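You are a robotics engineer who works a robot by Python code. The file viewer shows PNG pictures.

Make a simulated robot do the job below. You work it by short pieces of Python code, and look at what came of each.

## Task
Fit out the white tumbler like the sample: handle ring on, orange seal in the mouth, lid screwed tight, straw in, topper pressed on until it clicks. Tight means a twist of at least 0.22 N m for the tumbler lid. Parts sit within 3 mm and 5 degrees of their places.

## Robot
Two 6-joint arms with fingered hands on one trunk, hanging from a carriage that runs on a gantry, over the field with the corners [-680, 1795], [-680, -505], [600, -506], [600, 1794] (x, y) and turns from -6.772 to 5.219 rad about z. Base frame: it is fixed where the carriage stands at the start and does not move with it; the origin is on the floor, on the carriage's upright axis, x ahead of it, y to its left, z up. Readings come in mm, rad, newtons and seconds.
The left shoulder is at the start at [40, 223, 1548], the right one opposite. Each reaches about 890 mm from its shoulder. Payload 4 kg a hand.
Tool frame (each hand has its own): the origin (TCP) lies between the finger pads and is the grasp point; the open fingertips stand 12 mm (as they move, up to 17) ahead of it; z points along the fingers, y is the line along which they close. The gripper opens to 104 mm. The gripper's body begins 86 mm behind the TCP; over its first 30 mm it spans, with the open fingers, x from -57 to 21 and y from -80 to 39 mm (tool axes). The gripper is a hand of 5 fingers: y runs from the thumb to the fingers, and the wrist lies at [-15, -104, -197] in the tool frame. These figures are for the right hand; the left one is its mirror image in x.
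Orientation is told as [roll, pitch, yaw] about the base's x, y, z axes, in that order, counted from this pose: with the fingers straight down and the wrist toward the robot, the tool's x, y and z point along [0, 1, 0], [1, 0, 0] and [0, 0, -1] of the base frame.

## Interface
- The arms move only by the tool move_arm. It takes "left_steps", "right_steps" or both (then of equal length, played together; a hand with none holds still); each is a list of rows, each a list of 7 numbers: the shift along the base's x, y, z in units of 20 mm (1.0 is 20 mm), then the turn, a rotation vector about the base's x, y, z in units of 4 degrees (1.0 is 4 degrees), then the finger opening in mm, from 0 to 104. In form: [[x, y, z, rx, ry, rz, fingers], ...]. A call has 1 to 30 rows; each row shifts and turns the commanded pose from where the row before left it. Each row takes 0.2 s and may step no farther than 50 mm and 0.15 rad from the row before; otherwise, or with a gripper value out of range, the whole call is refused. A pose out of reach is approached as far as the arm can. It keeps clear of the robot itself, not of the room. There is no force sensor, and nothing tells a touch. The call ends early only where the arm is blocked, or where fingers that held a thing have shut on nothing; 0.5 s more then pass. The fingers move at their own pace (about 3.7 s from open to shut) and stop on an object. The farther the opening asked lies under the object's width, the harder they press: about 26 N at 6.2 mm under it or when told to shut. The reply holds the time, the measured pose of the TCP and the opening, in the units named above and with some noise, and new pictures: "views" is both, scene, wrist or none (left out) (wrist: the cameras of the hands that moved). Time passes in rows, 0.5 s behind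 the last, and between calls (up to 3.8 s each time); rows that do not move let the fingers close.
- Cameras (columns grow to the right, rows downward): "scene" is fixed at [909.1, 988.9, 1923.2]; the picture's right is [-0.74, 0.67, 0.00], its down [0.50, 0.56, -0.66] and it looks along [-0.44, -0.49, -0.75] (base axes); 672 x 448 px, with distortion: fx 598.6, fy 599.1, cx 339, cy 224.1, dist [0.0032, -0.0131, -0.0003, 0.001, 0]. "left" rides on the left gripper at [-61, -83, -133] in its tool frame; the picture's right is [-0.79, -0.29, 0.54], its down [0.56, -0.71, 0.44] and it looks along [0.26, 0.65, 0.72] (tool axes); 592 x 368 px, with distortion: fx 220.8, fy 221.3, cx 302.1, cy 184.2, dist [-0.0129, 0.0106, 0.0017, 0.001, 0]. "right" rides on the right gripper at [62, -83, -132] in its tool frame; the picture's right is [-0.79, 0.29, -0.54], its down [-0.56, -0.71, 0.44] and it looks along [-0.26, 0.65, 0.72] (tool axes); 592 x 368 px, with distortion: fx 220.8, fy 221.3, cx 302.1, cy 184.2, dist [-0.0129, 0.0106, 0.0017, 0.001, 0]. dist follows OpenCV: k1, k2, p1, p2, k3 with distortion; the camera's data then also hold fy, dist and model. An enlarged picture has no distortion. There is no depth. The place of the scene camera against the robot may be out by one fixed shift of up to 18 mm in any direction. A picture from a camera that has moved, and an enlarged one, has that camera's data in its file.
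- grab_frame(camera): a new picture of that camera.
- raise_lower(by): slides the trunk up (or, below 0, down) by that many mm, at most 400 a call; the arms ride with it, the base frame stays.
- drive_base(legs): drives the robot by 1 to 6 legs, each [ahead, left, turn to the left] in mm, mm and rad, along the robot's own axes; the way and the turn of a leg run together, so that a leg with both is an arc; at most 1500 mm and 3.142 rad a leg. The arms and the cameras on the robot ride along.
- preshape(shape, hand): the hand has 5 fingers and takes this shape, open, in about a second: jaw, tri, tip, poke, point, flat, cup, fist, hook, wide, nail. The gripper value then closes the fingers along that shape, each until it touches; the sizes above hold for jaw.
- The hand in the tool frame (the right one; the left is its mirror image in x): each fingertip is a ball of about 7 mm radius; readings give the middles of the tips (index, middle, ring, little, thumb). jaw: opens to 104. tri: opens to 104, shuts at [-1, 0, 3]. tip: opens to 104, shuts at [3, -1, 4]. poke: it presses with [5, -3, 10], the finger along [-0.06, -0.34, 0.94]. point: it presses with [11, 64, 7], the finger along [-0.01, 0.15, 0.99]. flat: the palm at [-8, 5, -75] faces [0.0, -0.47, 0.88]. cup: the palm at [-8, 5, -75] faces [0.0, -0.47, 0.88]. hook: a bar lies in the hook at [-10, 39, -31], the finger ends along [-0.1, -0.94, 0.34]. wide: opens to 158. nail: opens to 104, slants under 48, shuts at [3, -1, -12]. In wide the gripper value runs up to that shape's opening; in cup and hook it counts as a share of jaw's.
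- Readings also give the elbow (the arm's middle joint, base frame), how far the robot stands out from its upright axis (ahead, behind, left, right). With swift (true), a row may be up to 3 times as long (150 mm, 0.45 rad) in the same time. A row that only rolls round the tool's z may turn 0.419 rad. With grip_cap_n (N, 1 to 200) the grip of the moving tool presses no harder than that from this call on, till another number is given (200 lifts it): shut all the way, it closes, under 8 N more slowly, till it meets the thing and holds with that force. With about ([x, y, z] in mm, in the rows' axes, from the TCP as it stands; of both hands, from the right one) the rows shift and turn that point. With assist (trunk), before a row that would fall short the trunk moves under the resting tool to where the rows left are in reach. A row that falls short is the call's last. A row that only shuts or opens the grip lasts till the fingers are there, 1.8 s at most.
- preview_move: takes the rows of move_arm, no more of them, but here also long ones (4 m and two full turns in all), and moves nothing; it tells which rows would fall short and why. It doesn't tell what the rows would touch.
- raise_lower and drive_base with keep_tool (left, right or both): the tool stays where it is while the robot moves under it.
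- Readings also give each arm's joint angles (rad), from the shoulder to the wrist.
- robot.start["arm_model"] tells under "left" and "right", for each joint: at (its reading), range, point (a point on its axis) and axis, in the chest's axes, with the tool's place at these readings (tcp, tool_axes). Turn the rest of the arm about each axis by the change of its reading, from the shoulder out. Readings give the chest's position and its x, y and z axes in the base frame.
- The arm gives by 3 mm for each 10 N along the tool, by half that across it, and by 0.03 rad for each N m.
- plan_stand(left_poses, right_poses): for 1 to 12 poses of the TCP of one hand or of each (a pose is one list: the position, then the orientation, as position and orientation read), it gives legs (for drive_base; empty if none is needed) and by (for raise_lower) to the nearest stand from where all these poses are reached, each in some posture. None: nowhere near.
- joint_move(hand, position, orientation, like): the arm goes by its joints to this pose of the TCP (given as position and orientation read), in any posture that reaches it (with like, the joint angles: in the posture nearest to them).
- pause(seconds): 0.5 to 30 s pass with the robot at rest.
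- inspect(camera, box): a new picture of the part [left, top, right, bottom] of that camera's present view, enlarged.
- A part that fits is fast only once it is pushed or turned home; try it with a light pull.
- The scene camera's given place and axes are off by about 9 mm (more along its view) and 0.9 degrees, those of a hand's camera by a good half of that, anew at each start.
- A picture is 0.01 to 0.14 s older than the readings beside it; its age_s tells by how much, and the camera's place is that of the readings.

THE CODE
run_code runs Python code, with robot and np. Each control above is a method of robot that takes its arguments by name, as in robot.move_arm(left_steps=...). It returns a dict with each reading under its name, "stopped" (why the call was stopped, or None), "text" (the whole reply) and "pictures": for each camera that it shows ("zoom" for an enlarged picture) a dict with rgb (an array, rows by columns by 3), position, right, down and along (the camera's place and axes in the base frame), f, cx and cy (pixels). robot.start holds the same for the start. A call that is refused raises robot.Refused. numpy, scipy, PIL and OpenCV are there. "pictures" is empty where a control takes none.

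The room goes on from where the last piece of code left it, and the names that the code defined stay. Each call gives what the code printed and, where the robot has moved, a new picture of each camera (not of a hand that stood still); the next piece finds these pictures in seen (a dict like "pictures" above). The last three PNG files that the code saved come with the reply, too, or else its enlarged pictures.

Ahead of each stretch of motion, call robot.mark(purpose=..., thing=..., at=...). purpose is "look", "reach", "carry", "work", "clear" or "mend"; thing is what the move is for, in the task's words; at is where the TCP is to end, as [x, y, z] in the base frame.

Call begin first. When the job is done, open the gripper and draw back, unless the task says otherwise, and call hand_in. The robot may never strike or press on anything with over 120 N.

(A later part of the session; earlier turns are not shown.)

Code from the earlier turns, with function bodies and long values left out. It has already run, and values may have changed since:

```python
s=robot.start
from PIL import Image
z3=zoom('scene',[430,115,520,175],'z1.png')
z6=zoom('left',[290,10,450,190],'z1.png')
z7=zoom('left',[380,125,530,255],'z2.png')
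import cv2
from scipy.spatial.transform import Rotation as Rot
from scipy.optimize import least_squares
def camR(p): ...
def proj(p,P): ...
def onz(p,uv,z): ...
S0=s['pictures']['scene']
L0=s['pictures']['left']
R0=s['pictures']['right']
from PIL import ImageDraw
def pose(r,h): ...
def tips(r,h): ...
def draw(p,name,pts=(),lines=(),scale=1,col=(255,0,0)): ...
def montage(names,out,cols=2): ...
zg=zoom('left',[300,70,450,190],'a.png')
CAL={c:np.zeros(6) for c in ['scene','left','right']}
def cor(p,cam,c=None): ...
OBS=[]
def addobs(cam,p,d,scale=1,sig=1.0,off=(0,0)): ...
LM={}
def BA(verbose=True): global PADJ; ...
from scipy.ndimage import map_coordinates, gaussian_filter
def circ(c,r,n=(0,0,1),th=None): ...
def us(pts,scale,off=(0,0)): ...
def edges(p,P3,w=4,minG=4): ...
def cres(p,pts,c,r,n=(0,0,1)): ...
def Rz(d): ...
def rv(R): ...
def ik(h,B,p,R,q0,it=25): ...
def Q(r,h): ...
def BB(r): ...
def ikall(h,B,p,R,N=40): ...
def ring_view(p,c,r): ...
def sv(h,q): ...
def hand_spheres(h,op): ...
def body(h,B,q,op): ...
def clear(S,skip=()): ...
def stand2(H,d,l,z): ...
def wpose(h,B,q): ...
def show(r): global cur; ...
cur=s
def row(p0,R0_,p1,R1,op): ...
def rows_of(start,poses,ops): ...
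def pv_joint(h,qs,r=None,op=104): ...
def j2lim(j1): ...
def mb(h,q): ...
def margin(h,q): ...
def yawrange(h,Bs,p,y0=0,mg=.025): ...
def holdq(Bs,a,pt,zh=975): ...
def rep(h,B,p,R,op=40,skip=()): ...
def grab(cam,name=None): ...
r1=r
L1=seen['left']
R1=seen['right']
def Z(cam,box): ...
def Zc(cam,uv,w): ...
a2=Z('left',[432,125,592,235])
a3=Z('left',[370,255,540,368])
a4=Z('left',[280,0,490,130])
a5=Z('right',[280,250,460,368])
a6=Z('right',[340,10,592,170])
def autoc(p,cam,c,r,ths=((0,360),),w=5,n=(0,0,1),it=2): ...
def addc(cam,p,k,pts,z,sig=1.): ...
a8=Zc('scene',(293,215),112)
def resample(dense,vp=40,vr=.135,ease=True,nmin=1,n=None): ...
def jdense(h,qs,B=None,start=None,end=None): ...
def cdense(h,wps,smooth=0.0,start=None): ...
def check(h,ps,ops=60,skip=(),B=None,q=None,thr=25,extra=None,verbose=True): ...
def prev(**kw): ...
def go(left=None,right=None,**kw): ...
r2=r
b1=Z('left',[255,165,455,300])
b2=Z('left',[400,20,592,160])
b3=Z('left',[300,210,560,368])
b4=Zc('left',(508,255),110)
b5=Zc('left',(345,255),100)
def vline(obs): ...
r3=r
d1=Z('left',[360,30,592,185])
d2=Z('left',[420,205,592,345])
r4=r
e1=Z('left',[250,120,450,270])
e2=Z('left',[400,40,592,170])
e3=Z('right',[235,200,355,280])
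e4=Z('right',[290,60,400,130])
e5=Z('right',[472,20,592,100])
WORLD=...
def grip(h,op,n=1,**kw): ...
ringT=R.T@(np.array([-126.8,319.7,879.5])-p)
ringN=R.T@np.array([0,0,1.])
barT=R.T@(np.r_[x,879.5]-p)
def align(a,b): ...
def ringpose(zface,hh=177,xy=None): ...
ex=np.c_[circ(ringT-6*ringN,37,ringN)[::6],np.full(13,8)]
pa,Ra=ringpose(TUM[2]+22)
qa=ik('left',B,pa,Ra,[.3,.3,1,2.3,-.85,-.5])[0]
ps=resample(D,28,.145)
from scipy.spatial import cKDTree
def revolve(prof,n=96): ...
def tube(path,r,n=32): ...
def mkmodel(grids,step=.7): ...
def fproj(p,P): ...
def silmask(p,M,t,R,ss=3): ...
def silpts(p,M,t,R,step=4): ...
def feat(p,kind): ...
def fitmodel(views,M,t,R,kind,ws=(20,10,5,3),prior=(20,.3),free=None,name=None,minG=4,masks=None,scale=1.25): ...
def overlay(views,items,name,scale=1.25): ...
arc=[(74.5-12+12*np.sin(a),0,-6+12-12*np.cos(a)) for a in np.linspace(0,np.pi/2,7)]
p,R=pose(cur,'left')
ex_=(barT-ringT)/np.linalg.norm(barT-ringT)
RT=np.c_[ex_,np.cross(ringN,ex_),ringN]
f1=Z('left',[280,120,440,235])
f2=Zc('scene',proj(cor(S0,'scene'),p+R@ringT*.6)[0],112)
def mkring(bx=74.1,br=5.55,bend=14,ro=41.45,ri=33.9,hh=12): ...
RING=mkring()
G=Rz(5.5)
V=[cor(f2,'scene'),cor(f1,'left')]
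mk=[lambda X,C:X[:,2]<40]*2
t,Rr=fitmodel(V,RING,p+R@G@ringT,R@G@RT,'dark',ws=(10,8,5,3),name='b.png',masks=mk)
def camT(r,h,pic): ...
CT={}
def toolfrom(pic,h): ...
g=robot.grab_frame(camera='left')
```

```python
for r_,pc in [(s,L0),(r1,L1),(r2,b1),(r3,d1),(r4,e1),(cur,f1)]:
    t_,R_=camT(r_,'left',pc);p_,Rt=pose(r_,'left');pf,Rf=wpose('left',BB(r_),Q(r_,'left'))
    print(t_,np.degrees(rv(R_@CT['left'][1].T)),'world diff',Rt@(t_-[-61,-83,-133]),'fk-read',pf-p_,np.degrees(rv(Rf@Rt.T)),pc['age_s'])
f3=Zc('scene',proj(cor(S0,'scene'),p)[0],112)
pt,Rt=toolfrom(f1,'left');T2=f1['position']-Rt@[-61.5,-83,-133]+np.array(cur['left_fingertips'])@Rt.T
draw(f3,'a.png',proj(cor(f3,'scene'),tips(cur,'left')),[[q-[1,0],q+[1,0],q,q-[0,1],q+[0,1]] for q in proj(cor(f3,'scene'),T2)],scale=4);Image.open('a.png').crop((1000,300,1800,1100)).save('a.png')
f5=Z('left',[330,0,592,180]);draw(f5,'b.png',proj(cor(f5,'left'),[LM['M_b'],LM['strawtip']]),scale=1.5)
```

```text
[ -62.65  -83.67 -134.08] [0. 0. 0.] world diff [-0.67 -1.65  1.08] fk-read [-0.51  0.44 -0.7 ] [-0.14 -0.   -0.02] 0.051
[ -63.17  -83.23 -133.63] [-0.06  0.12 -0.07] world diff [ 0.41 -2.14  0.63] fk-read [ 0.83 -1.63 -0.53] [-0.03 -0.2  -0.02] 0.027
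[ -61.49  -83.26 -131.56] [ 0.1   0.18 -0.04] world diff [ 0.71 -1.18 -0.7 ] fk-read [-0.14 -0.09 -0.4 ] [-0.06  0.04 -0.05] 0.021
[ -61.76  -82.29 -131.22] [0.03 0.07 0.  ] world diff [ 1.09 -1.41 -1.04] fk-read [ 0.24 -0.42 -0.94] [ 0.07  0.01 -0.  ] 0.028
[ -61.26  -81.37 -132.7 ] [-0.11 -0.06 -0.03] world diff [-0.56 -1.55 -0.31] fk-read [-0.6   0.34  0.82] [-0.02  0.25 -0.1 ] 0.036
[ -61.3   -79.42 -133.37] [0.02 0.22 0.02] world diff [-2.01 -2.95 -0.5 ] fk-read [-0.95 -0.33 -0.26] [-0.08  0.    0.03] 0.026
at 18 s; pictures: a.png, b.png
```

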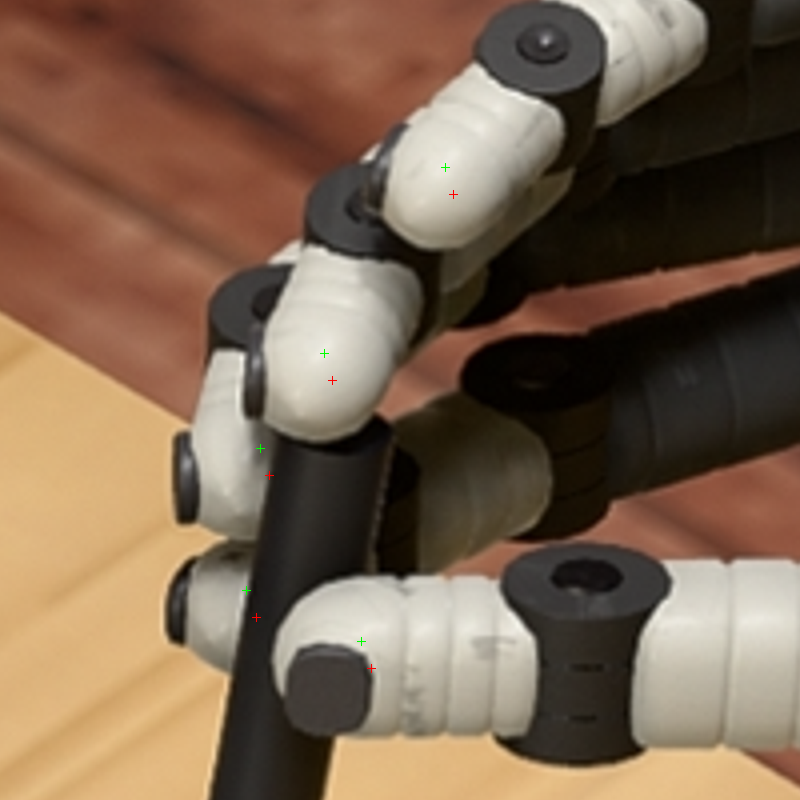

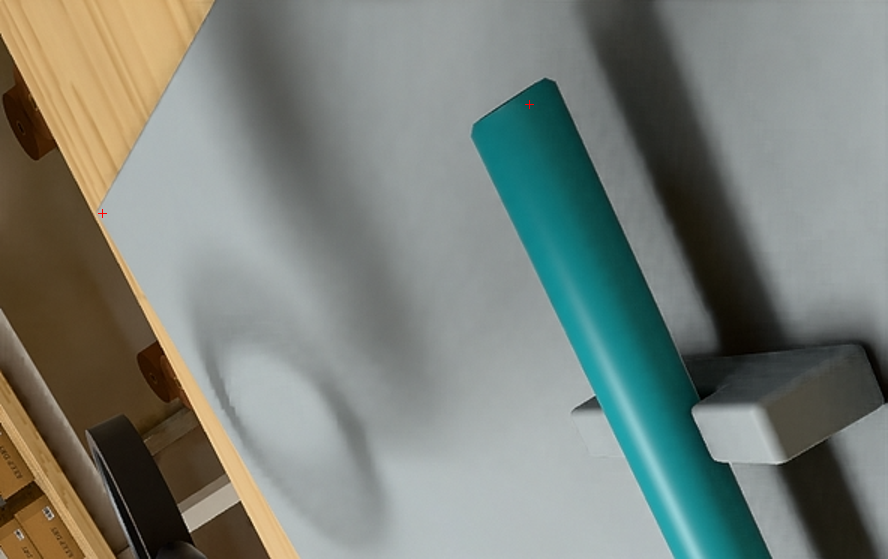

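```python
import copy
MOUNT={}
PAIRS={'left':[(s,L0),(r1,L1),(r2,b1),(r3,d1),(r4,e1),(cur,f1)],'right':[(s,R0),(r1,R1),(r4,e3)]}
for h in PAIRS:
    T=[camT(r_,h,pc) for r_,pc in PAIRS[h]];MOUNT[h]=(np.mean([t[0] for t in T],0),Rot.from_matrix([t[1] for t in T]).mean().as_matrix())
addobs('left',f5,dict(M_b=(96,214),strawtip=(509,101)),1.5,1.5)
RAW=copy.deepcopy(OBS)
def refit(w,wfk=0):
    OBS[:]=copy.deepcopy(RAW)
    for o in OBS:
        if o['cam']=='scene': continue
        h=o['cam'];r_=[r_ for r_,pc in PAIRS[h] if np.linalg.norm(pc['position']-o['o'])<.5][0]
        p_,R_=pose(r_,h);pf,Rf=wpose(h,BB(r_),Q(r_,h));p_=p_*(1-wfk)+pf*wfk;R_=cv2.Rodrigues(wfk*rv(Rf@R_.T))[0]@R_
        o['o']=o['o']*(1-w)+w*(p_+R_@MOUNT[h][0]);o['R']=cv2.Rodrigues(w*rv(R_@MOUNT[h][1]@o['R'].T))[0]@o['R']
    BA(False);A=np.array(list(PADJ.values()));print(w,wfk,'adj',np.sqrt((A[:,:3]**2).mean()),np.degrees(np.sqrt((A[:,3:]**2).mean())),LM['rim'],LM['seal'],CAL['left'][:3],CAL['right'][:3])
for w,wf in ((0,0),(.5,0),(1,0),(1,1),(.7,.5)): refit(w,wf)
```

```text
{'T': np.float64(860.3), 'B': np.float64(884.4), 'M': np.float64(867.7)} [0.54 0.65 0.54]
rms 0.402420736263538 128
0 0 adj 0.25432205888134984 0.04326650045736827 [ 448.92  334.3  1059.36] [258.51 240.59 868.  ] [3.72 7.78 2.42] [ 3.84  3.33 -6.98]
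{'T': np.float64(860.2), 'B': np.float64(884.3), 'M': np.float64(867.6)} [0.54 0.65 0.54]
rms 0.37385827201608524 128
0.5 0 adj 0.13964246884419748 0.02977468927549602 [ 449.21  334.82 1059.4 ] [258.64 241.15 867.86] [3.45 7.8  2.05] [ 3.64  3.01 -6.55]
{'T': np.float64(860.1), 'B': np.float64(884.2), 'M': np.float64(867.5)} [0.54 0.65 0.54]
rms 0.3802249133683525 128
1 0 adj 0.10191471192125665 0.026349170524414177 [ 449.51  335.38 1059.45] [258.78 241.71 867.72] [3.14 7.82 1.69] [ 3.42  2.65 -6.09]
{'T': np.float64(859.7), 'B': np.float64(883.8), 'M': np.float64(867.4)} [0.54 0.65 0.54]
rms 0.378293399111203 128
1 1 adj 0.12566453716270803 0.037835105819778704 [ 449.07  334.94 1058.85] [258.48 241.53 867.64] [3.42 7.93 1.77] [ 4.08  4.43 -5.98]
{'T': np.float64(860.0), 'B': np.float64(884.1), 'M': np.float64(867.5)} [0.54 0.64 0.54]
rms 0.3650584528244718 128
0.7 0.5 adj 0.0898429991853235 0.025173962478038575 [ 449.18  334.89 1059.21] [258.59 241.31 867.78] [3.43 7.85 1.94] [ 3.79  3.49 -6.33]
at 18 s; pictures: none, as the robot has not moved
```

```python
refit(1,0)
def fixpic(pc,h,r_):
    p_,R_=pose(r_,h);pc['position']=p_+R_@MOUNT[h][0];pc['right'],pc['down'],pc['along']=(R_@MOUNT[h][1]).T;return pc
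for h,r_,pcs in (('left',s,[z6,z7,zg]),('left',r1,[a2,a3,a4]),('left',r2,[b1,b2,b3,b4,b5]),('left',r3,[d1,d2]),('left',r4,[e1,e2]),('left',cur,[f1,f5]),('right',r1,[a5,a6]),('right',r4,[e3,e4,e5])):
    for pc in pcs: fixpic(pc,h,r_)
def Z(cam,box):
    pc=robot.inspect(camera=cam,box=[int(b) for b in box])['pictures']['zoom']
    return pc if cam=='scene' else fixpic(pc,cam,cur)
def full(cam): return cor(S0 if cam=='scene' else fixpic(dict(L0),cam,cur),cam)
def look(cam,P,mm):
    c=full(cam);P=np.array(P,float);uv=proj(c,P)[0];w=max(mm*c['f']/((P-c['position'])@c['along']),112 if cam=='scene' else 100)
    return cor(Zc(cam,uv,min(w,590)),cam)
def feat(p,kind):
    a=p['rgb'].astype(float);r,g,b=a[...,0],a[...,1],a[...,2]
    f={'dark':lambda:-12*np.sqrt(a.max(2)+30),'orange':lambda:200*(r-g)/(r+g+20),'teal':lambda:100*(g+b-2*r)/(r+g+b+20),'yellow':lambda:150*(g-b)/(g+b+20)}[kind]()
    return gaussian_filter(f,.7)
RING=mkring(bx=74.3,br=5.5,ro=41.3,ri=34.0)
tR,RR=fitmodel([cor(z3,'scene'),cor(b5,'left'),cor(d1,'left'),cor(e1,'left')],RING,LM['ringc'],Rz(100.3),'dark',ws=(6,4,3))
V=[cor(f2,'scene'),cor(f1,'left')]
t,Rr=fitmodel(V,RING,p+R@G@ringT,R@G@RT,'dark',ws=(10,8,5,3),name='b.png',masks=mk)
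print('in tool',R.T@(t-p),np.degrees(rv(R.T@Rr@RT.T)),[R.T@(t+Rr@[74.3,0,z]-p) for z in (50,56,66,75)])
```

```text
{'T': np.float64(860.1), 'B': np.float64(884.2), 'M': np.float64(867.5)} [0.54 0.65 0.54]
rms 0.380224901039478 128
1 0 adj 0.10191465337876708 0.02634917538552526 [ 449.51  335.38 1059.45] [258.78 241.71 867.72] [3.14 7.82 1.69] [ 3.42  2.65 -6.09]
fit n [386, 434, 252, 144] med 0.71 t [-129.26  320.95  879.73] axis [0.0057, -0.0006, 1.0] tilt 0.33 sd [0.04 0.04 0.04] [0.04 0.06 0.06]
fit n [273, 146] med 0.35 t [-77.86 329.61 926.28] axis [-0.123, -0.124, 0.9846] tilt 10.06 sd [0.11 0.07 0.07] [0.09 0.08 0.09]
in tool [-49.64  50.92  62.97] [2.24 0.48 4.83] [array([-4.38,  0.24,  4.62]), array([1.49, 0.83, 3.53]), array([11.27,  1.81,  1.69]), array([20.07,  2.69,  0.05])]
at 18 s; pictures: b.png
```

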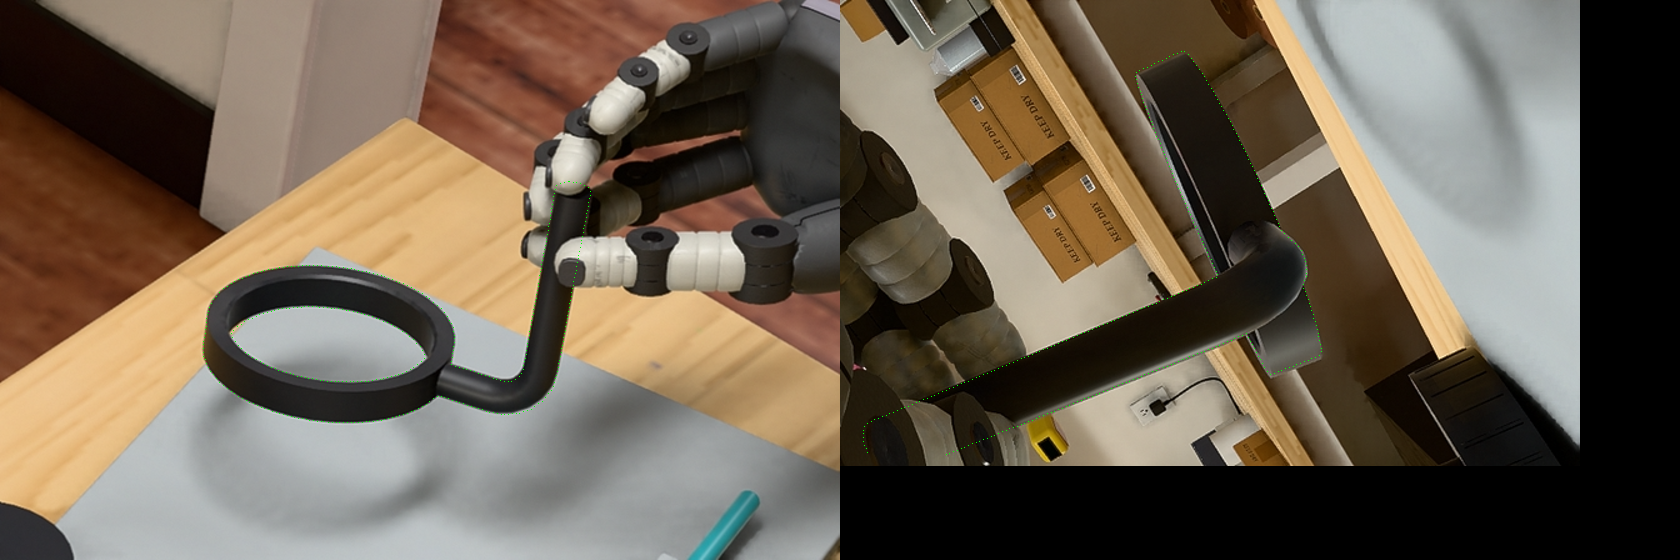

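```python
TUM=LM['rim'].copy();WORLD['tum']=(*TUM[:2],38,860,TUM[2])
def setring(t,Rr):
    global ringT,ringN,barT,RT,ex
    p,R=pose(cur,'left');ringT=R.T@(t-p);RT=R.T@Rr;ringN=RT[:,2];barT=ringT+74.3*RT[:,0]
    ex=np.c_[circ(ringT-6*ringN,37,ringN)[::6],np.full(13,8)]
setring(t,Rr)
pa2,Ra2=ringpose(TUM[2]+20);print(rep('left',BB(cur),*ringpose(TUM[2]-31),12),pa2)
q=ik('left',BB(cur),*ringpose(TUM[2]-31),qa)[0];print(clear(body('left',BB(cur),q,12)))
rest=ps[3:];w=rv(Ra2@Ra.T);dp0=pose(cur,'left')[0]-ps[2][0]
ps2=[(p+(pa2-pa)*u+dp0*(1-u),cv2.Rodrigues(w*u)[0]@R) for (p,R),u in zip(rest,np.linspace(0,1,len(rest)+1)[1:])]
check('left',ps2,10,extra=ex,thr=30);prev(left=(ps2,0));print(max(np.linalg.norm(x[3:6])*4*np.pi/180 for x in rows_of(pose(cur,'left'),ps2,0)))
```

```text
[ 0.28  0.27  0.93  2.33 -0.82 -0.38] sv 0.17 m 0.47 {} [ 372.41  341.74 1024.34]
{'table': np.float64(30.719479219897835), 'tum': np.float64(18.738715974354847), 'sample': np.float64(210.91270168034248), 'stop': np.float64(239.91270168034248), 'board': np.float64(182.45878023052555), 'lid': np.float64(79.20282996790274), 'topper': np.float64(58.56112905759203), 'seal': np.float64(113.62464456114219), 'straw': np.float64(75.65127392389661)}
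0 [-79. 401. 994.] [-0.85  1.2   1.48  2.81 -1.43  2.19] e0.000 dq0.06 sv0.22 m0.05 {}
1 [ -54.  405. 1001.] [-0.81  1.2   1.5   2.83 -1.38  2.11] e0.000 dq0.09 sv0.22 m0.04 {}
2 [ -31.  408. 1006.] [-0.77  1.19  1.51  2.83 -1.33  2.01] e0.000 dq0.09 sv0.23 m0.03 {'lid': 24}
3 [ -11.  411. 1010.] [-0.74  1.18  1.52  2.83 -1.29  1.91] e0.000 dq0.10 sv0.23 m0.03 {'lid': 20}
4 [   7.  413. 1013.] [-0.7   1.15  1.53  2.82 -1.24  1.82] e0.000 dq0.10 sv0.24 m0.04 {'lid': 23}
5 [  24.  414. 1016.] [-0.66  1.12  1.53  2.8  -1.2   1.72] e0.000 dq0.10 sv0.25 m0.06 {}
6 [  40.  415. 1019.] [-0.62  1.09  1.54  2.79 -1.16  1.62] e0.000 dq0.10 sv0.26 m0.08 {}
7 [  56.  415. 1021.] [-0.58  1.06  1.55  2.76 -1.12  1.52] e0.000 dq0.10 sv0.27 m0.10 {}
8 [  72.  415. 1023.] [-0.54  1.03  1.55  2.74 -1.08  1.42] e0.000 dq0.10 sv0.27 m0.12 {}
9 [  88.  414. 1026.] [-0.5   0.99  1.55  2.72 -1.04  1.32] e0.000 dq0.10 sv0.28 m0.15 {}
10 [ 104.  413. 1028.] [-0.46  0.95  1.55  2.69 -1.01  1.22] e0.000 dq0.10 sv0.29 m0.17 {}
11 [ 120.  412. 1030.] [-0.42  0.91  1.55  2.66 -0.97  1.11] e0.000 dq0.10 sv0.30 m0.20 {}
12 [ 136.  411. 1032.] [-0.38  0.88  1.54  2.63 -0.93  1.01] e0.000 dq0.10 sv0.31 m0.23 {}
13 [ 153.  410. 1034.] [-0.33  0.84  1.54  2.6  -0.9   0.91] e0.000 dq0.10 sv0.32 m0.27 {}
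14 [ 171.  408. 1035.] [-0.29  0.79  1.53  2.56 -0.87  0.8 ] e0.000 dq0.11 sv0.32 m0.30 {}
15 [ 189.  406. 1036.] [-0.24  0.75  1.52  2.52 -0.84  0.69] e0.000 dq0.11 sv0.33 m0.34 {}
16 [ 206.  403. 1037.] [-0.2   0.71  1.51  2.49 -0.8   0.58] e0.000 dq0.11 sv0.32 m0.37 {}
17 [ 224.  398. 1038.] [-0.16  0.66  1.5   2.46 -0.77  0.46] e0.000 dq0.12 sv0.31 m0.40 {}
18 [ 241.  393. 1039.] [-0.12  0.62  1.49  2.43 -0.74  0.34] e0.000 dq0.12 sv0.29 m0.43 {}
19 [ 261.  386. 1039.] [-0.08  0.57  1.48  2.39 -0.7   0.21] e0.000 dq0.12 sv0.27 m0.47 {}
20 [ 286.  378. 1040.] [-0.03  0.51  1.46  2.34 -0.67  0.11] e0.000 dq0.11 sv0.24 m0.52 {}
21 [ 312.  368. 1038.] [ 0.02  0.45  1.43  2.27 -0.65  0.04] e0.000 dq0.07 sv0.22 m0.59 {'tum': 27}
22 [ 336.  358. 1034.] [ 0.08  0.39  1.38  2.22 -0.65 -0.03] e0.000 dq0.08 sv0.21 m0.59 {'tum': 25}
23 [ 361.  347. 1028.] [ 0.14  0.33  1.31  2.18 -0.65 -0.1 ] e0.000 dq0.07 sv0.20 m0.53 {'tum': 21}
24 [ 372.  342. 1024.] [ 0.17  0.3   1.27  2.17 -0.65 -0.12] e0.000 dq0.04 sv0.19 m0.50 {'tum': 18}
['every row is in reach']
0.13748506328364274
at 18 s; pictures: scene
```

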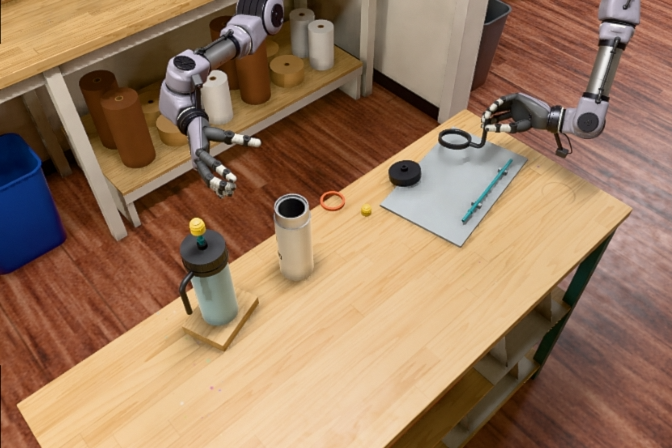

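```python
r=go(left=(ps2[:21],0));print(r['left_fingertips'])
def seering(cams=('scene','left'),ws=(14,8,5,3),name='b.png',masks=None):
    p,R=pose(cur,'left');global V
    V=[look(c,p+R@(ringT*.75+barT*.25),170) for c in cams]
    t,Rr=fitmodel(V,RING,p+R@ringT,R@RT,'dark',ws=ws,name=name,masks=masks or [lambda X,C:X[:,2]<35]*3,scale=1.25 if len(cams)<3 else 1)
    print('change in tool',R.T@(t-p)-ringT,np.degrees(rv(R.T@Rr@RT.T)),'rel tumbler',t-TUM);return t,Rr
t,Rr=seering(('scene','left','right'))
```

```text
stopped: None t 23.1 base [-137.4  -24.5   16.9 1425.8]
left [286.1, 378.6, 1039.1] [-1.856, 0.269, 0.576] open 3.0 [-0.03  0.51  1.46  2.34 -0.67  0.11]
right [472.9, 222.7, 1115.8] [1.36, 0.002, 0.501] open 103.9 [ 0.67 -0.17  1.06  1.15 -1.09  0.16]
 err left [-0.02  1.07 -0.54] [-0.1   0.   -0.03]
[[-6.4, 9.9, 5.1], [10.4, 10.9, 3.7], [25.7, 2.6, 0.6], [44.1, 4.7, -11.9], [-0.8, -10.2, 2.4]]
fit n [255, 173, 194] med 0.61 t [ 369.67  373.06 1083.57] axis [-0.1605, -0.1598, -0.974] tilt 13.09 sd [0.07 0.06 0.03] [0.07 0.05 0.07]
change in tool [5.51 1.91 2.24] [ 0.27  3.13 -3.15] rel tumbler [-79.85  37.68  24.12]
at 23 s; pictures: scene, left, b.png
```

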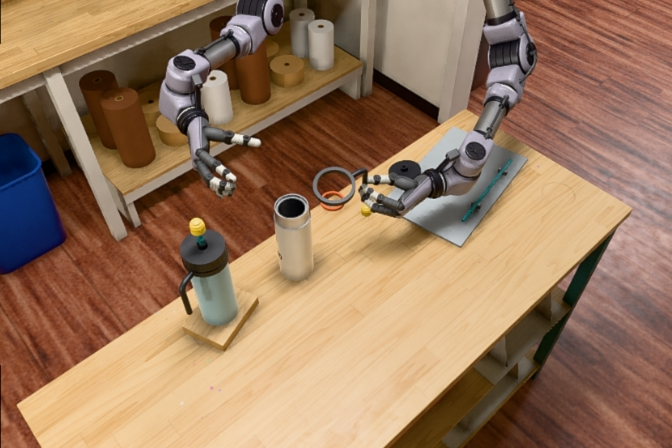

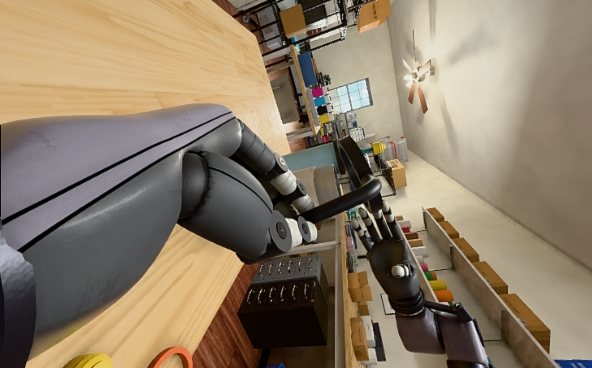

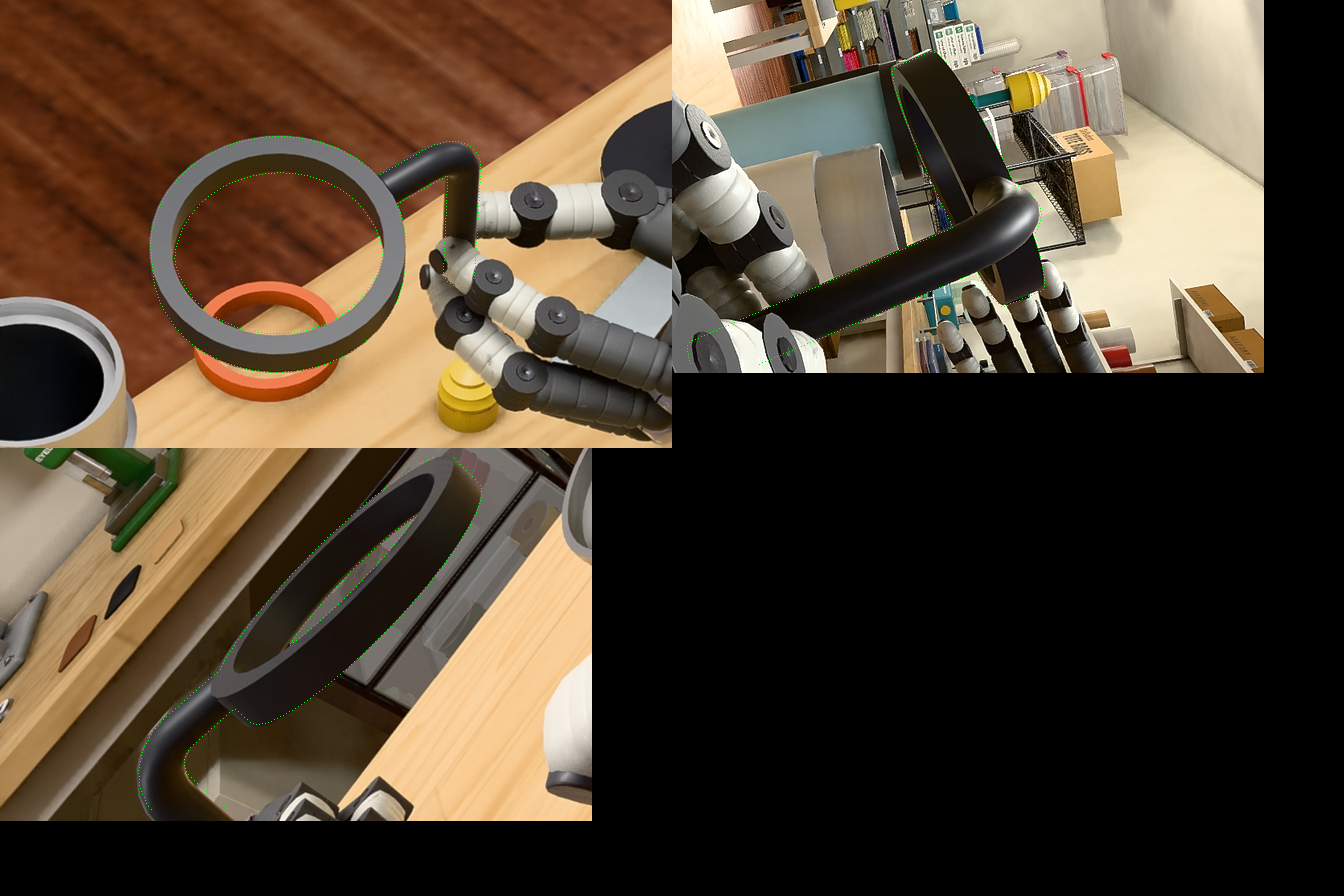

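```python
setring(t,Rr)
q=ik('left',BB(cur),*ringpose(TUM[2]-31),qa)[0];print(q,sv('left',q),{k:round(v) for k,v in clear(body('left',BB(cur),q,12)).items()})
pa2,Ra2=ringpose(TUM[2]+9);p,R=pose(cur,'left')
Rm=cv2.Rodrigues(.85*rv(Ra2@R.T))[0]@R
ps=resample(cdense('left',[(pa2+[-18,8,12],Rm),(pa2,Ra2)],15),22,.09);check('left',ps,10,extra=ex,thr=30)
if clear(body('left',BB(cur),q,12))['table']>8:
    r=go(left=(ps,0));t,Rr=seering(('scene','left','right'),(8,5,3))
```

```text
[ 0.34  0.26  0.75  2.46 -0.94 -0.55] 0.14001168824432175 {'table': 14, 'tum': 17, 'sample': 210, 'stop': 239, 'board': 179, 'lid': 74, 'topper': 49, 'seal': 106, 'straw': 75}
0 [ 295.  375. 1037.] [-0.01  0.49  1.43  2.33 -0.68  0.07] e0.000 dq0.04 sv0.24 m0.53 {'tum': 19}
1 [ 313.  367. 1033.] [ 0.04  0.43  1.38  2.32 -0.68 -0.01] e0.000 dq0.08 sv0.23 m0.54 {'tum': 16}
2 [ 331.  360. 1030.] [ 0.09  0.39  1.32  2.32 -0.69 -0.1 ] e0.000 dq0.09 sv0.22 m0.54 {'tum': 16}
3 [ 349.  352. 1025.] [ 0.14  0.34  1.25  2.34 -0.71 -0.2 ] e0.000 dq0.10 sv0.22 m0.52 {'tum': 15}
4 [ 365.  345. 1018.] [ 0.2   0.3   1.15  2.36 -0.74 -0.31] e0.000 dq0.11 sv0.21 m0.50 {'tum': 11}
5 [ 373.  341. 1013.] [ 0.23  0.28  1.08  2.38 -0.76 -0.37] e0.000 dq0.06 sv0.20 m0.48 {'tum': 7}
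stopped: None t 24.7 base [-137.3  -24.4   16.9 1425.8]
left [372.8, 341.2, 1012.4] [-1.804, 0.044, 0.682] open 2.7 [ 0.23  0.29  1.08  2.37 -0.76 -0.36]
right [473.1, 222.8, 1115.9] [1.36, 0.002, 0.501] open 103.9 [ 0.67 -0.17  1.06  1.15 -1.09  0.16]
 err left [-0.31 -0.17 -0.21] [ 0.28  0.14 -0.15]
fit n [265, 145, 239] med 0.72 t [ 449.49  336.64 1067.03] axis [-0.015, 0.007, -0.9999] tilt 0.95 sd [0.05 0.06 0.04] [0.08 0.06 0.06]
change in tool [ 0.6   1.37 -1.55] [-1.74  0.48 -0.07] rel tumbler [-0.02  1.26  7.57]
at 25 s; pictures: scene, left, b.png
```

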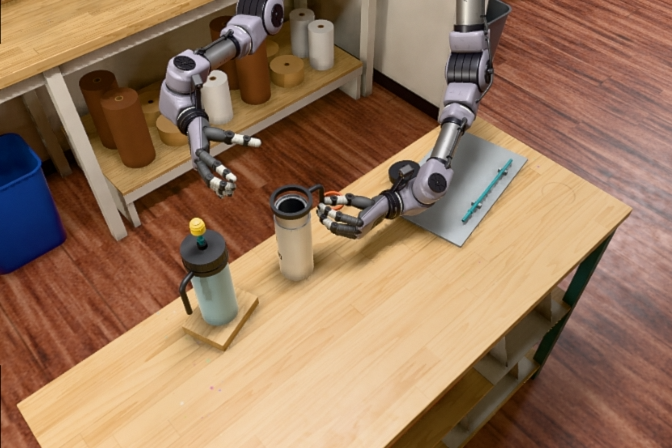

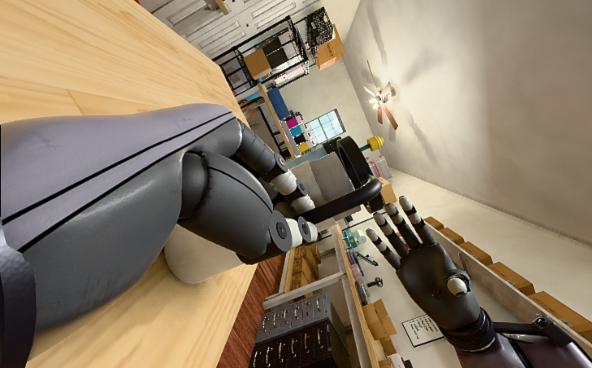

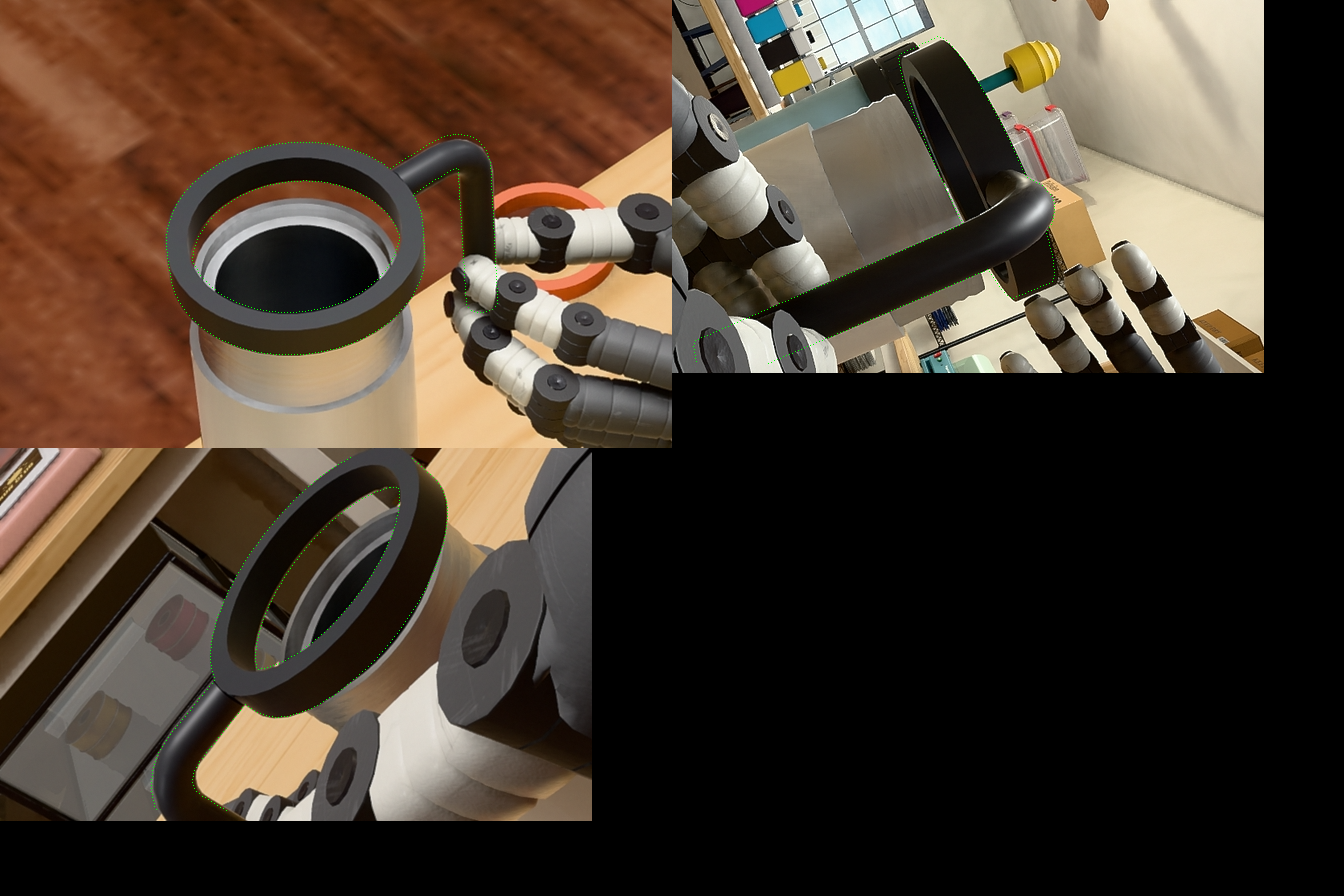

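```python
setring(t,Rr)
def ovc(views,circs,name,scale=1.25):
    ns=[]
    for k,p in enumerate(views):
        im=Image.fromarray(p['rgb']).resize((int(p['rgb'].shape[1]*scale),int(p['rgb'].shape[0]*scale)),Image.BICUBIC);d=ImageDraw.Draw(im)
        for c in circs:
            for u,v in (proj(p,circ(*c,th=np.linspace(0,2*np.pi,150)))+.5)*scale-.5: d.point((round(u),round(v)),fill=(255,0,0))
        im.save(f'_o{k}.png');ns.append(f'_o{k}.png')
    montage(ns,name,min(2,len(ns)))
VT=[cor(a8,'scene'),cor(z7,'left'),cor(e3,'right'),cor(a5,'right')]
x=np.r_[TUM,33.3,27.2,-7.,38.,-31.]
for w in (3,2.5,2):
    data=[]
    for p in VT:
        az=np.degrees(np.arctan2(*(p['position']-TUM)[1::-1]))
        data.append((p,0,edges(p,circ(x[:3],x[3],th=np.radians(np.arange(0,360,4.))),w)))
        data.append((p,1,edges(p,circ(x[:3]+[0,0,x[5]],x[4],th=np.radians(az+np.arange(80,280,4.))),w+1)))
        if p is not VT[2]: data.append((p,2,edges(p,circ(x[:3]+[0,0,x[7]],x[6],th=np.radians(az+np.arange(-95,95,4.))),w)))
    def res(x): return np.concatenate([cres(p,np.array(q),x[:3]+[0,0,(0,x[5],x[7])[k]],(x[3],x[4],x[6])[k]) for p,k,q in data])
    f=least_squares(res,x,loss='cauchy',f_scale=.8);x=f.x;print(x,np.median(np.abs(f.fun)))
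xt=x
def tcircs(c): return [(c,xt[3]),(c+[0,0,xt[5]],xt[4]),(c+[0,0,xt[7]],xt[6])]
ovc(VT,tcircs(x[:3]),'a.png',1)
ovc(V,tcircs(x[:3]),'b.png',1)
for p,cam in ((a8,'scene'),(z7,'left'),(e3,'right')): print(autoc(p,cam,x[:3],x[3],w=2.5)[:3])
for v in V: fitmodel([v],RING,t,Rr,'dark',ws=(4,3),prior=(20,20,.001,.3,.3,.3),masks=[lambda X,C:X[:,0]<38])
```

```text
[ 449.61  335.22 1059.65   33.5    27.01   -6.2    37.79  -33.55] 0.2898830986678115
[ 449.61  335.23 1059.66   33.5    27.04   -6.24   37.61  -35.53] 0.2697507183922689
[ 449.6   335.23 1059.66   33.51   27.03   -6.23   37.57  -35.64] 0.25515201657271386
(array([ 449.52,  335.27, 1059.66]), np.float64(33.502349704737256), np.float64(0.0806086517791158))
(array([ 449.59,  335.17, 1059.66]), np.float64(33.49801268902078), np.float64(0.07420392455751923))
(array([ 450.03,  335.1 , 1059.66]), np.float64(33.41829093192038), np.float64(0.08942019304910076))
fit n [225] med 0.33 t [ 449.71  336.58 1067.03] axis [-0.013, -0.0045, -0.9999] tilt 0.79 sd [0.06 0.06 0.  ] [0.16 0.2  3.13]
fit n [71] med 0.39 t [ 447.47  336.31 1067.03] axis [-0.0201, -0.0062, -0.9998] tilt 1.2 sd [0.48 0.22 0.  ] [0.21 0.18 7.43]
fit n [172] med 0.57 t [ 449.4   337.06 1067.03] axis [-0.0118, 0.0215, -0.9997] tilt 1.4 sd [0.09 0.1  0.  ] [0.14 0.16 4.6 ]
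at 25 s; pictures: a.png, b.png
```

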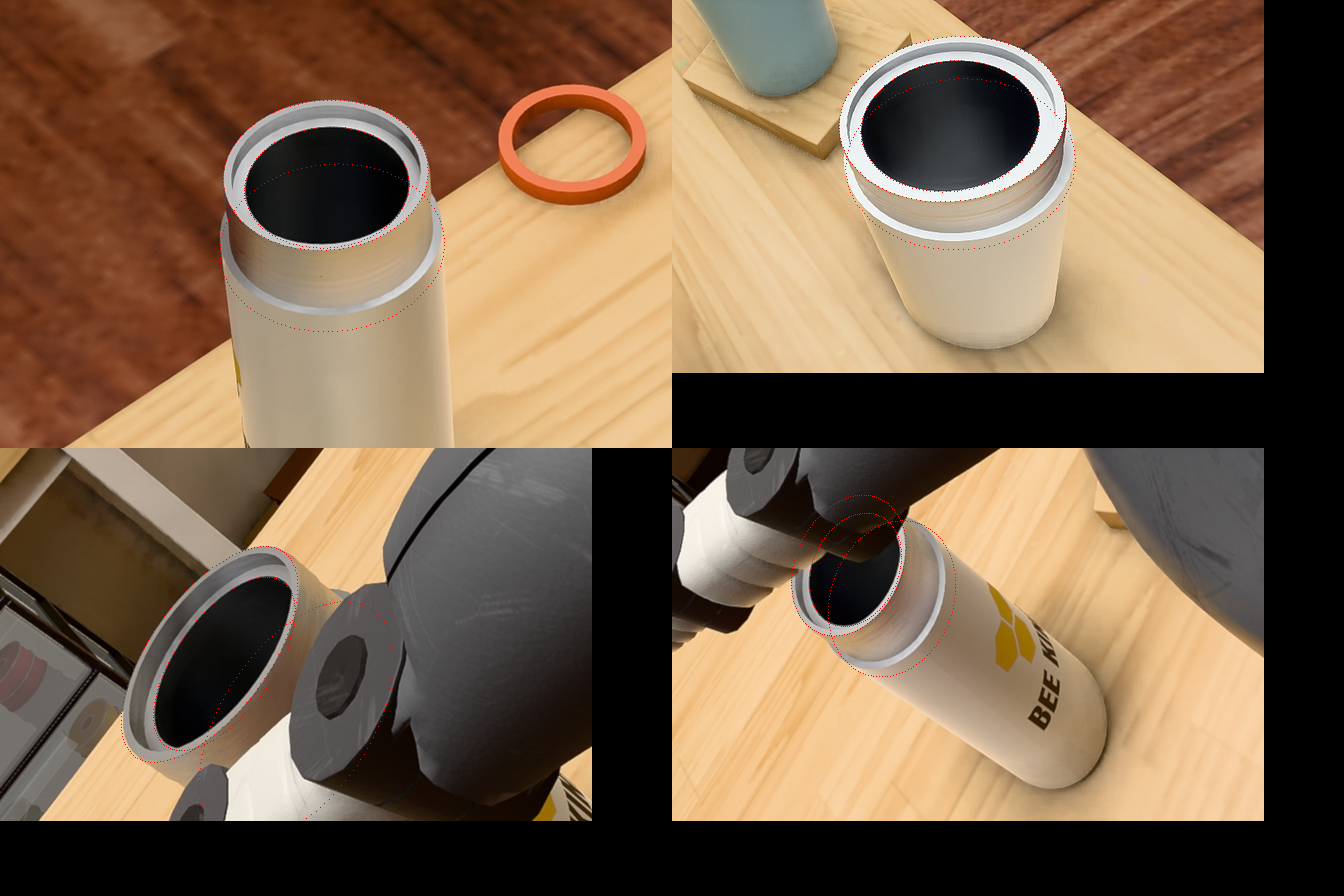

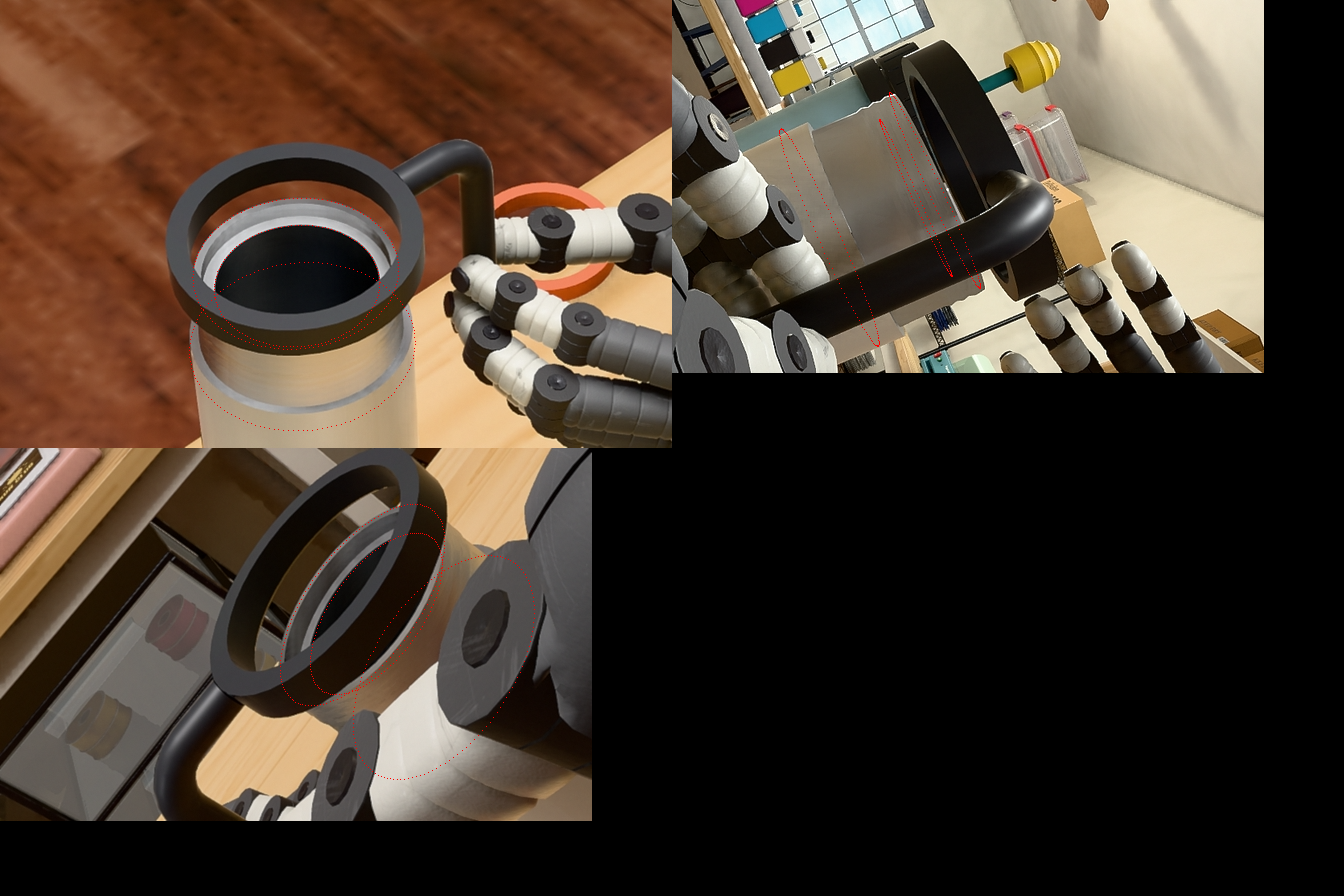

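```python
TUM=xt[:3].copy()
sh=np.array(us([(441,480),(470,555),(550,612),(655,630),(770,605),(850,545),(884,455)],2))
f=least_squares(lambda x:cres(VT[0],sh,TUM+[0,0,x[0]],x[1]),[-29,37]);print('shoulder',f.x);xt[7],xt[6]=f.x
pA,RA=ringpose(TUM[2]+3.5);pB,RB=ringpose(TUM[2]-6)
ps=[(pA,RA)]+resample(cdense('left',[(pB,RB)],start=(pA,RA)),2.5,ease=False)
r=go(left=(ps,0));t,Rr=seering(('scene','left','right'),(8,5,3))
```

```text
shoulder [-28.25  36.89]
stopped: None t 26.0 base [-137.3  -24.6   16.9 1425.8]
left [375.0, 341.0, 996.8] [-1.818, 0.045, 0.659] open 2.7 [ 0.29  0.28  0.93  2.41 -0.86 -0.43]
right [473.2, 222.5, 1115.9] [1.36, 0.002, 0.501] open 103.9 [ 0.67 -0.17  1.06  1.15 -1.09  0.16]
 err left [ 1.13 -0.39 -1.05] [-0.25  0.41  0.21]
fit n [258, 149, 185] med 0.48 t [ 449.53  334.16 1052.92] axis [0.0078, -0.0106, -0.9999] tilt 0.75 sd [0.05 0.05 0.04] [0.08 0.06 0.05]
change in tool [-0.72 -2.04  0.14] [ 1.28 -0.76  0.15] rel tumbler [-0.07 -1.07 -6.74]
at 26 s; pictures: scene, left, b.png
```

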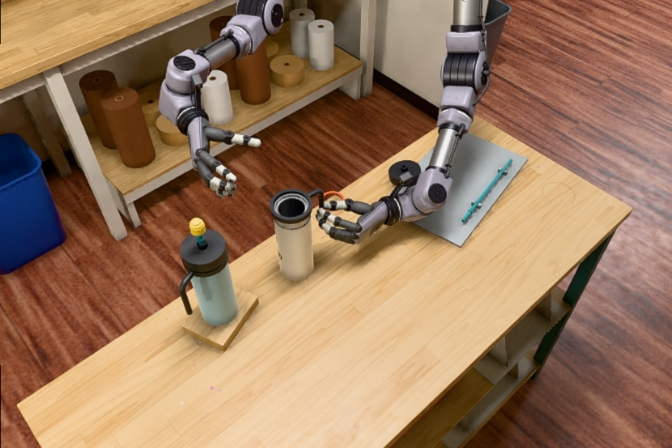

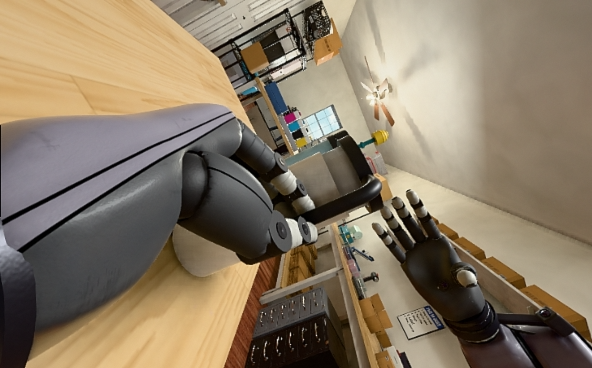

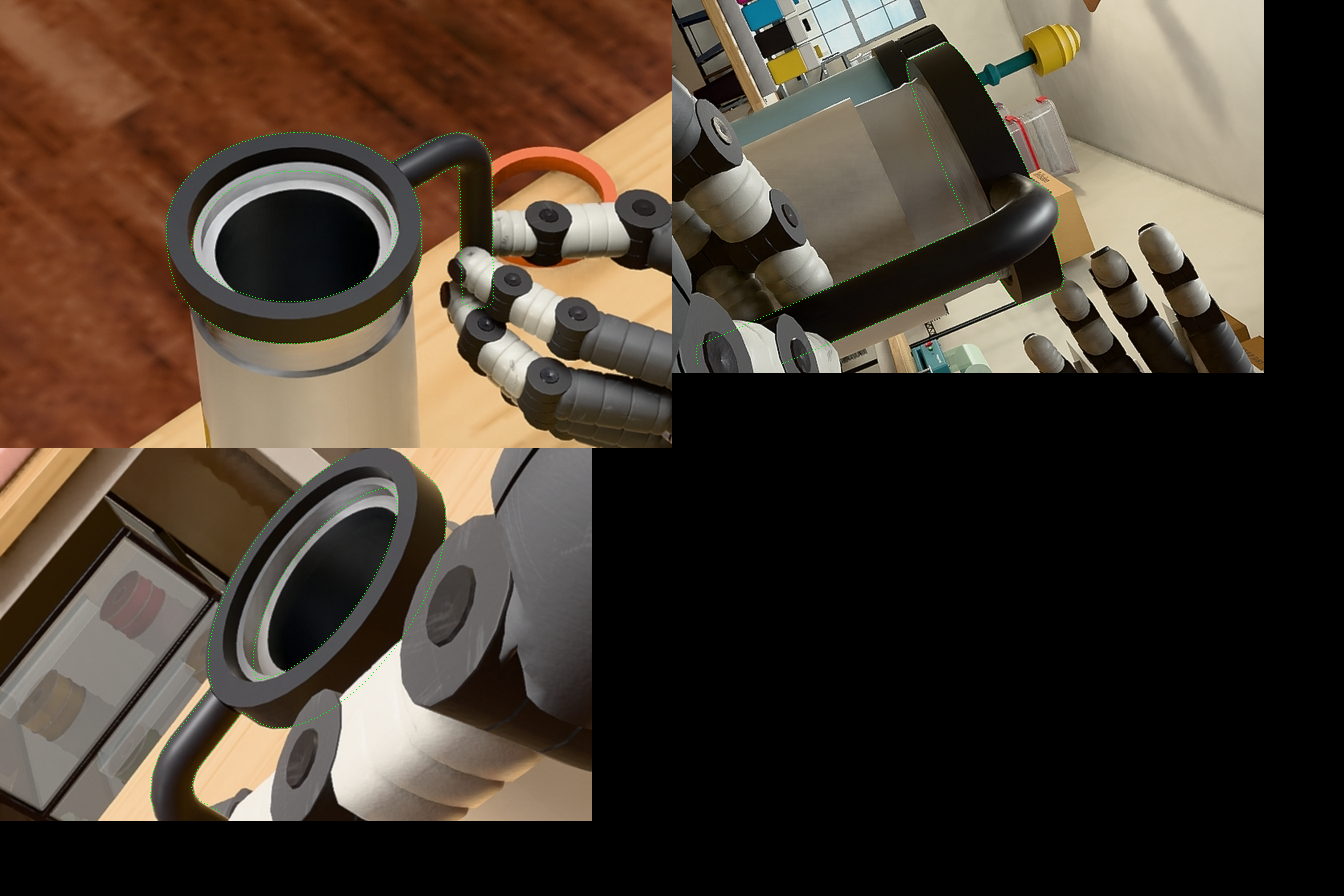

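```python
setring(t,Rr);p,R=pose(cur,'left')
ps=resample(cdense('left',[(p+[0,.7,-3],R),(p+[0,.7,-22.2],R)]),3.5)
r=go(left=(ps,0));t,Rr=seering(('scene','left','right'),(8,5,3),masks=[lambda X,C:(X[:,2]<35)&(np.hypot(X[:,0],X[:,1])>38)]*3)
def rimnow(p):
    c,r_,m,_=autoc_(p,TUM,33.5);return c-TUM,r_,m
def autoc_(pc,c,r,ths=((0,360),),w=4,fixr=False):
    c=np.array(c,float);r0=r
    for k in range(3):
        pts=[]
        for a,b in ths: pts+=edges(pc,circ(c,r,(0,0,1),np.radians(np.arange(a,b,3.))),w if k==0 else 2)
        P=np.array([onz(pc,q,c[2]) for q in pts])[:,:2]
        f=least_squares(lambda x:np.r_[np.linalg.norm(P-x[:2],axis=1)-(r0 if fixr else x[2])],np.r_[c[:2],r],loss='cauchy',f_scale=.3);c[:2]=f.x[:2];r=f.x[2]
    return c,r,np.median(np.abs(f.fun)),pts
print(rimnow(V[0]))
```

```text
stopped: None t 27.9 base [-137.2  -24.5   16.9 1425.9]
left [373.8, 342.1, 974.5] [-1.818, 0.042, 0.658] open 2.8 [ 0.38  0.26  0.7   2.45 -0.98 -0.55]
right [473.3, 222.8, 1116.0] [1.36, 0.0, 0.501] open 103.9 [ 0.67 -0.17  1.06  1.15 -1.09  0.16]
 err left [-1.2  0.4 -0.1] [ 0.11 -0.14 -0.06]
fit n [187, 146, 65] med 0.31 t [ 447.31  335.43 1033.37] axis [0.0435, -0.008, -0.999] tilt 2.53 sd [0.05 0.06 0.07] [0.1  0.08 0.07]
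change in tool [-2.69 -0.6  -0.16] [-0.2  -1.17  1.62] rel tumbler [ -2.29   0.2  -26.28]
(array([ 0.14, -0.3 ,  0.  ]), np.float64(32.92563401508379), np.float64(0.13839419296731492))
at 28 s; pictures: scene, left, b.png
```

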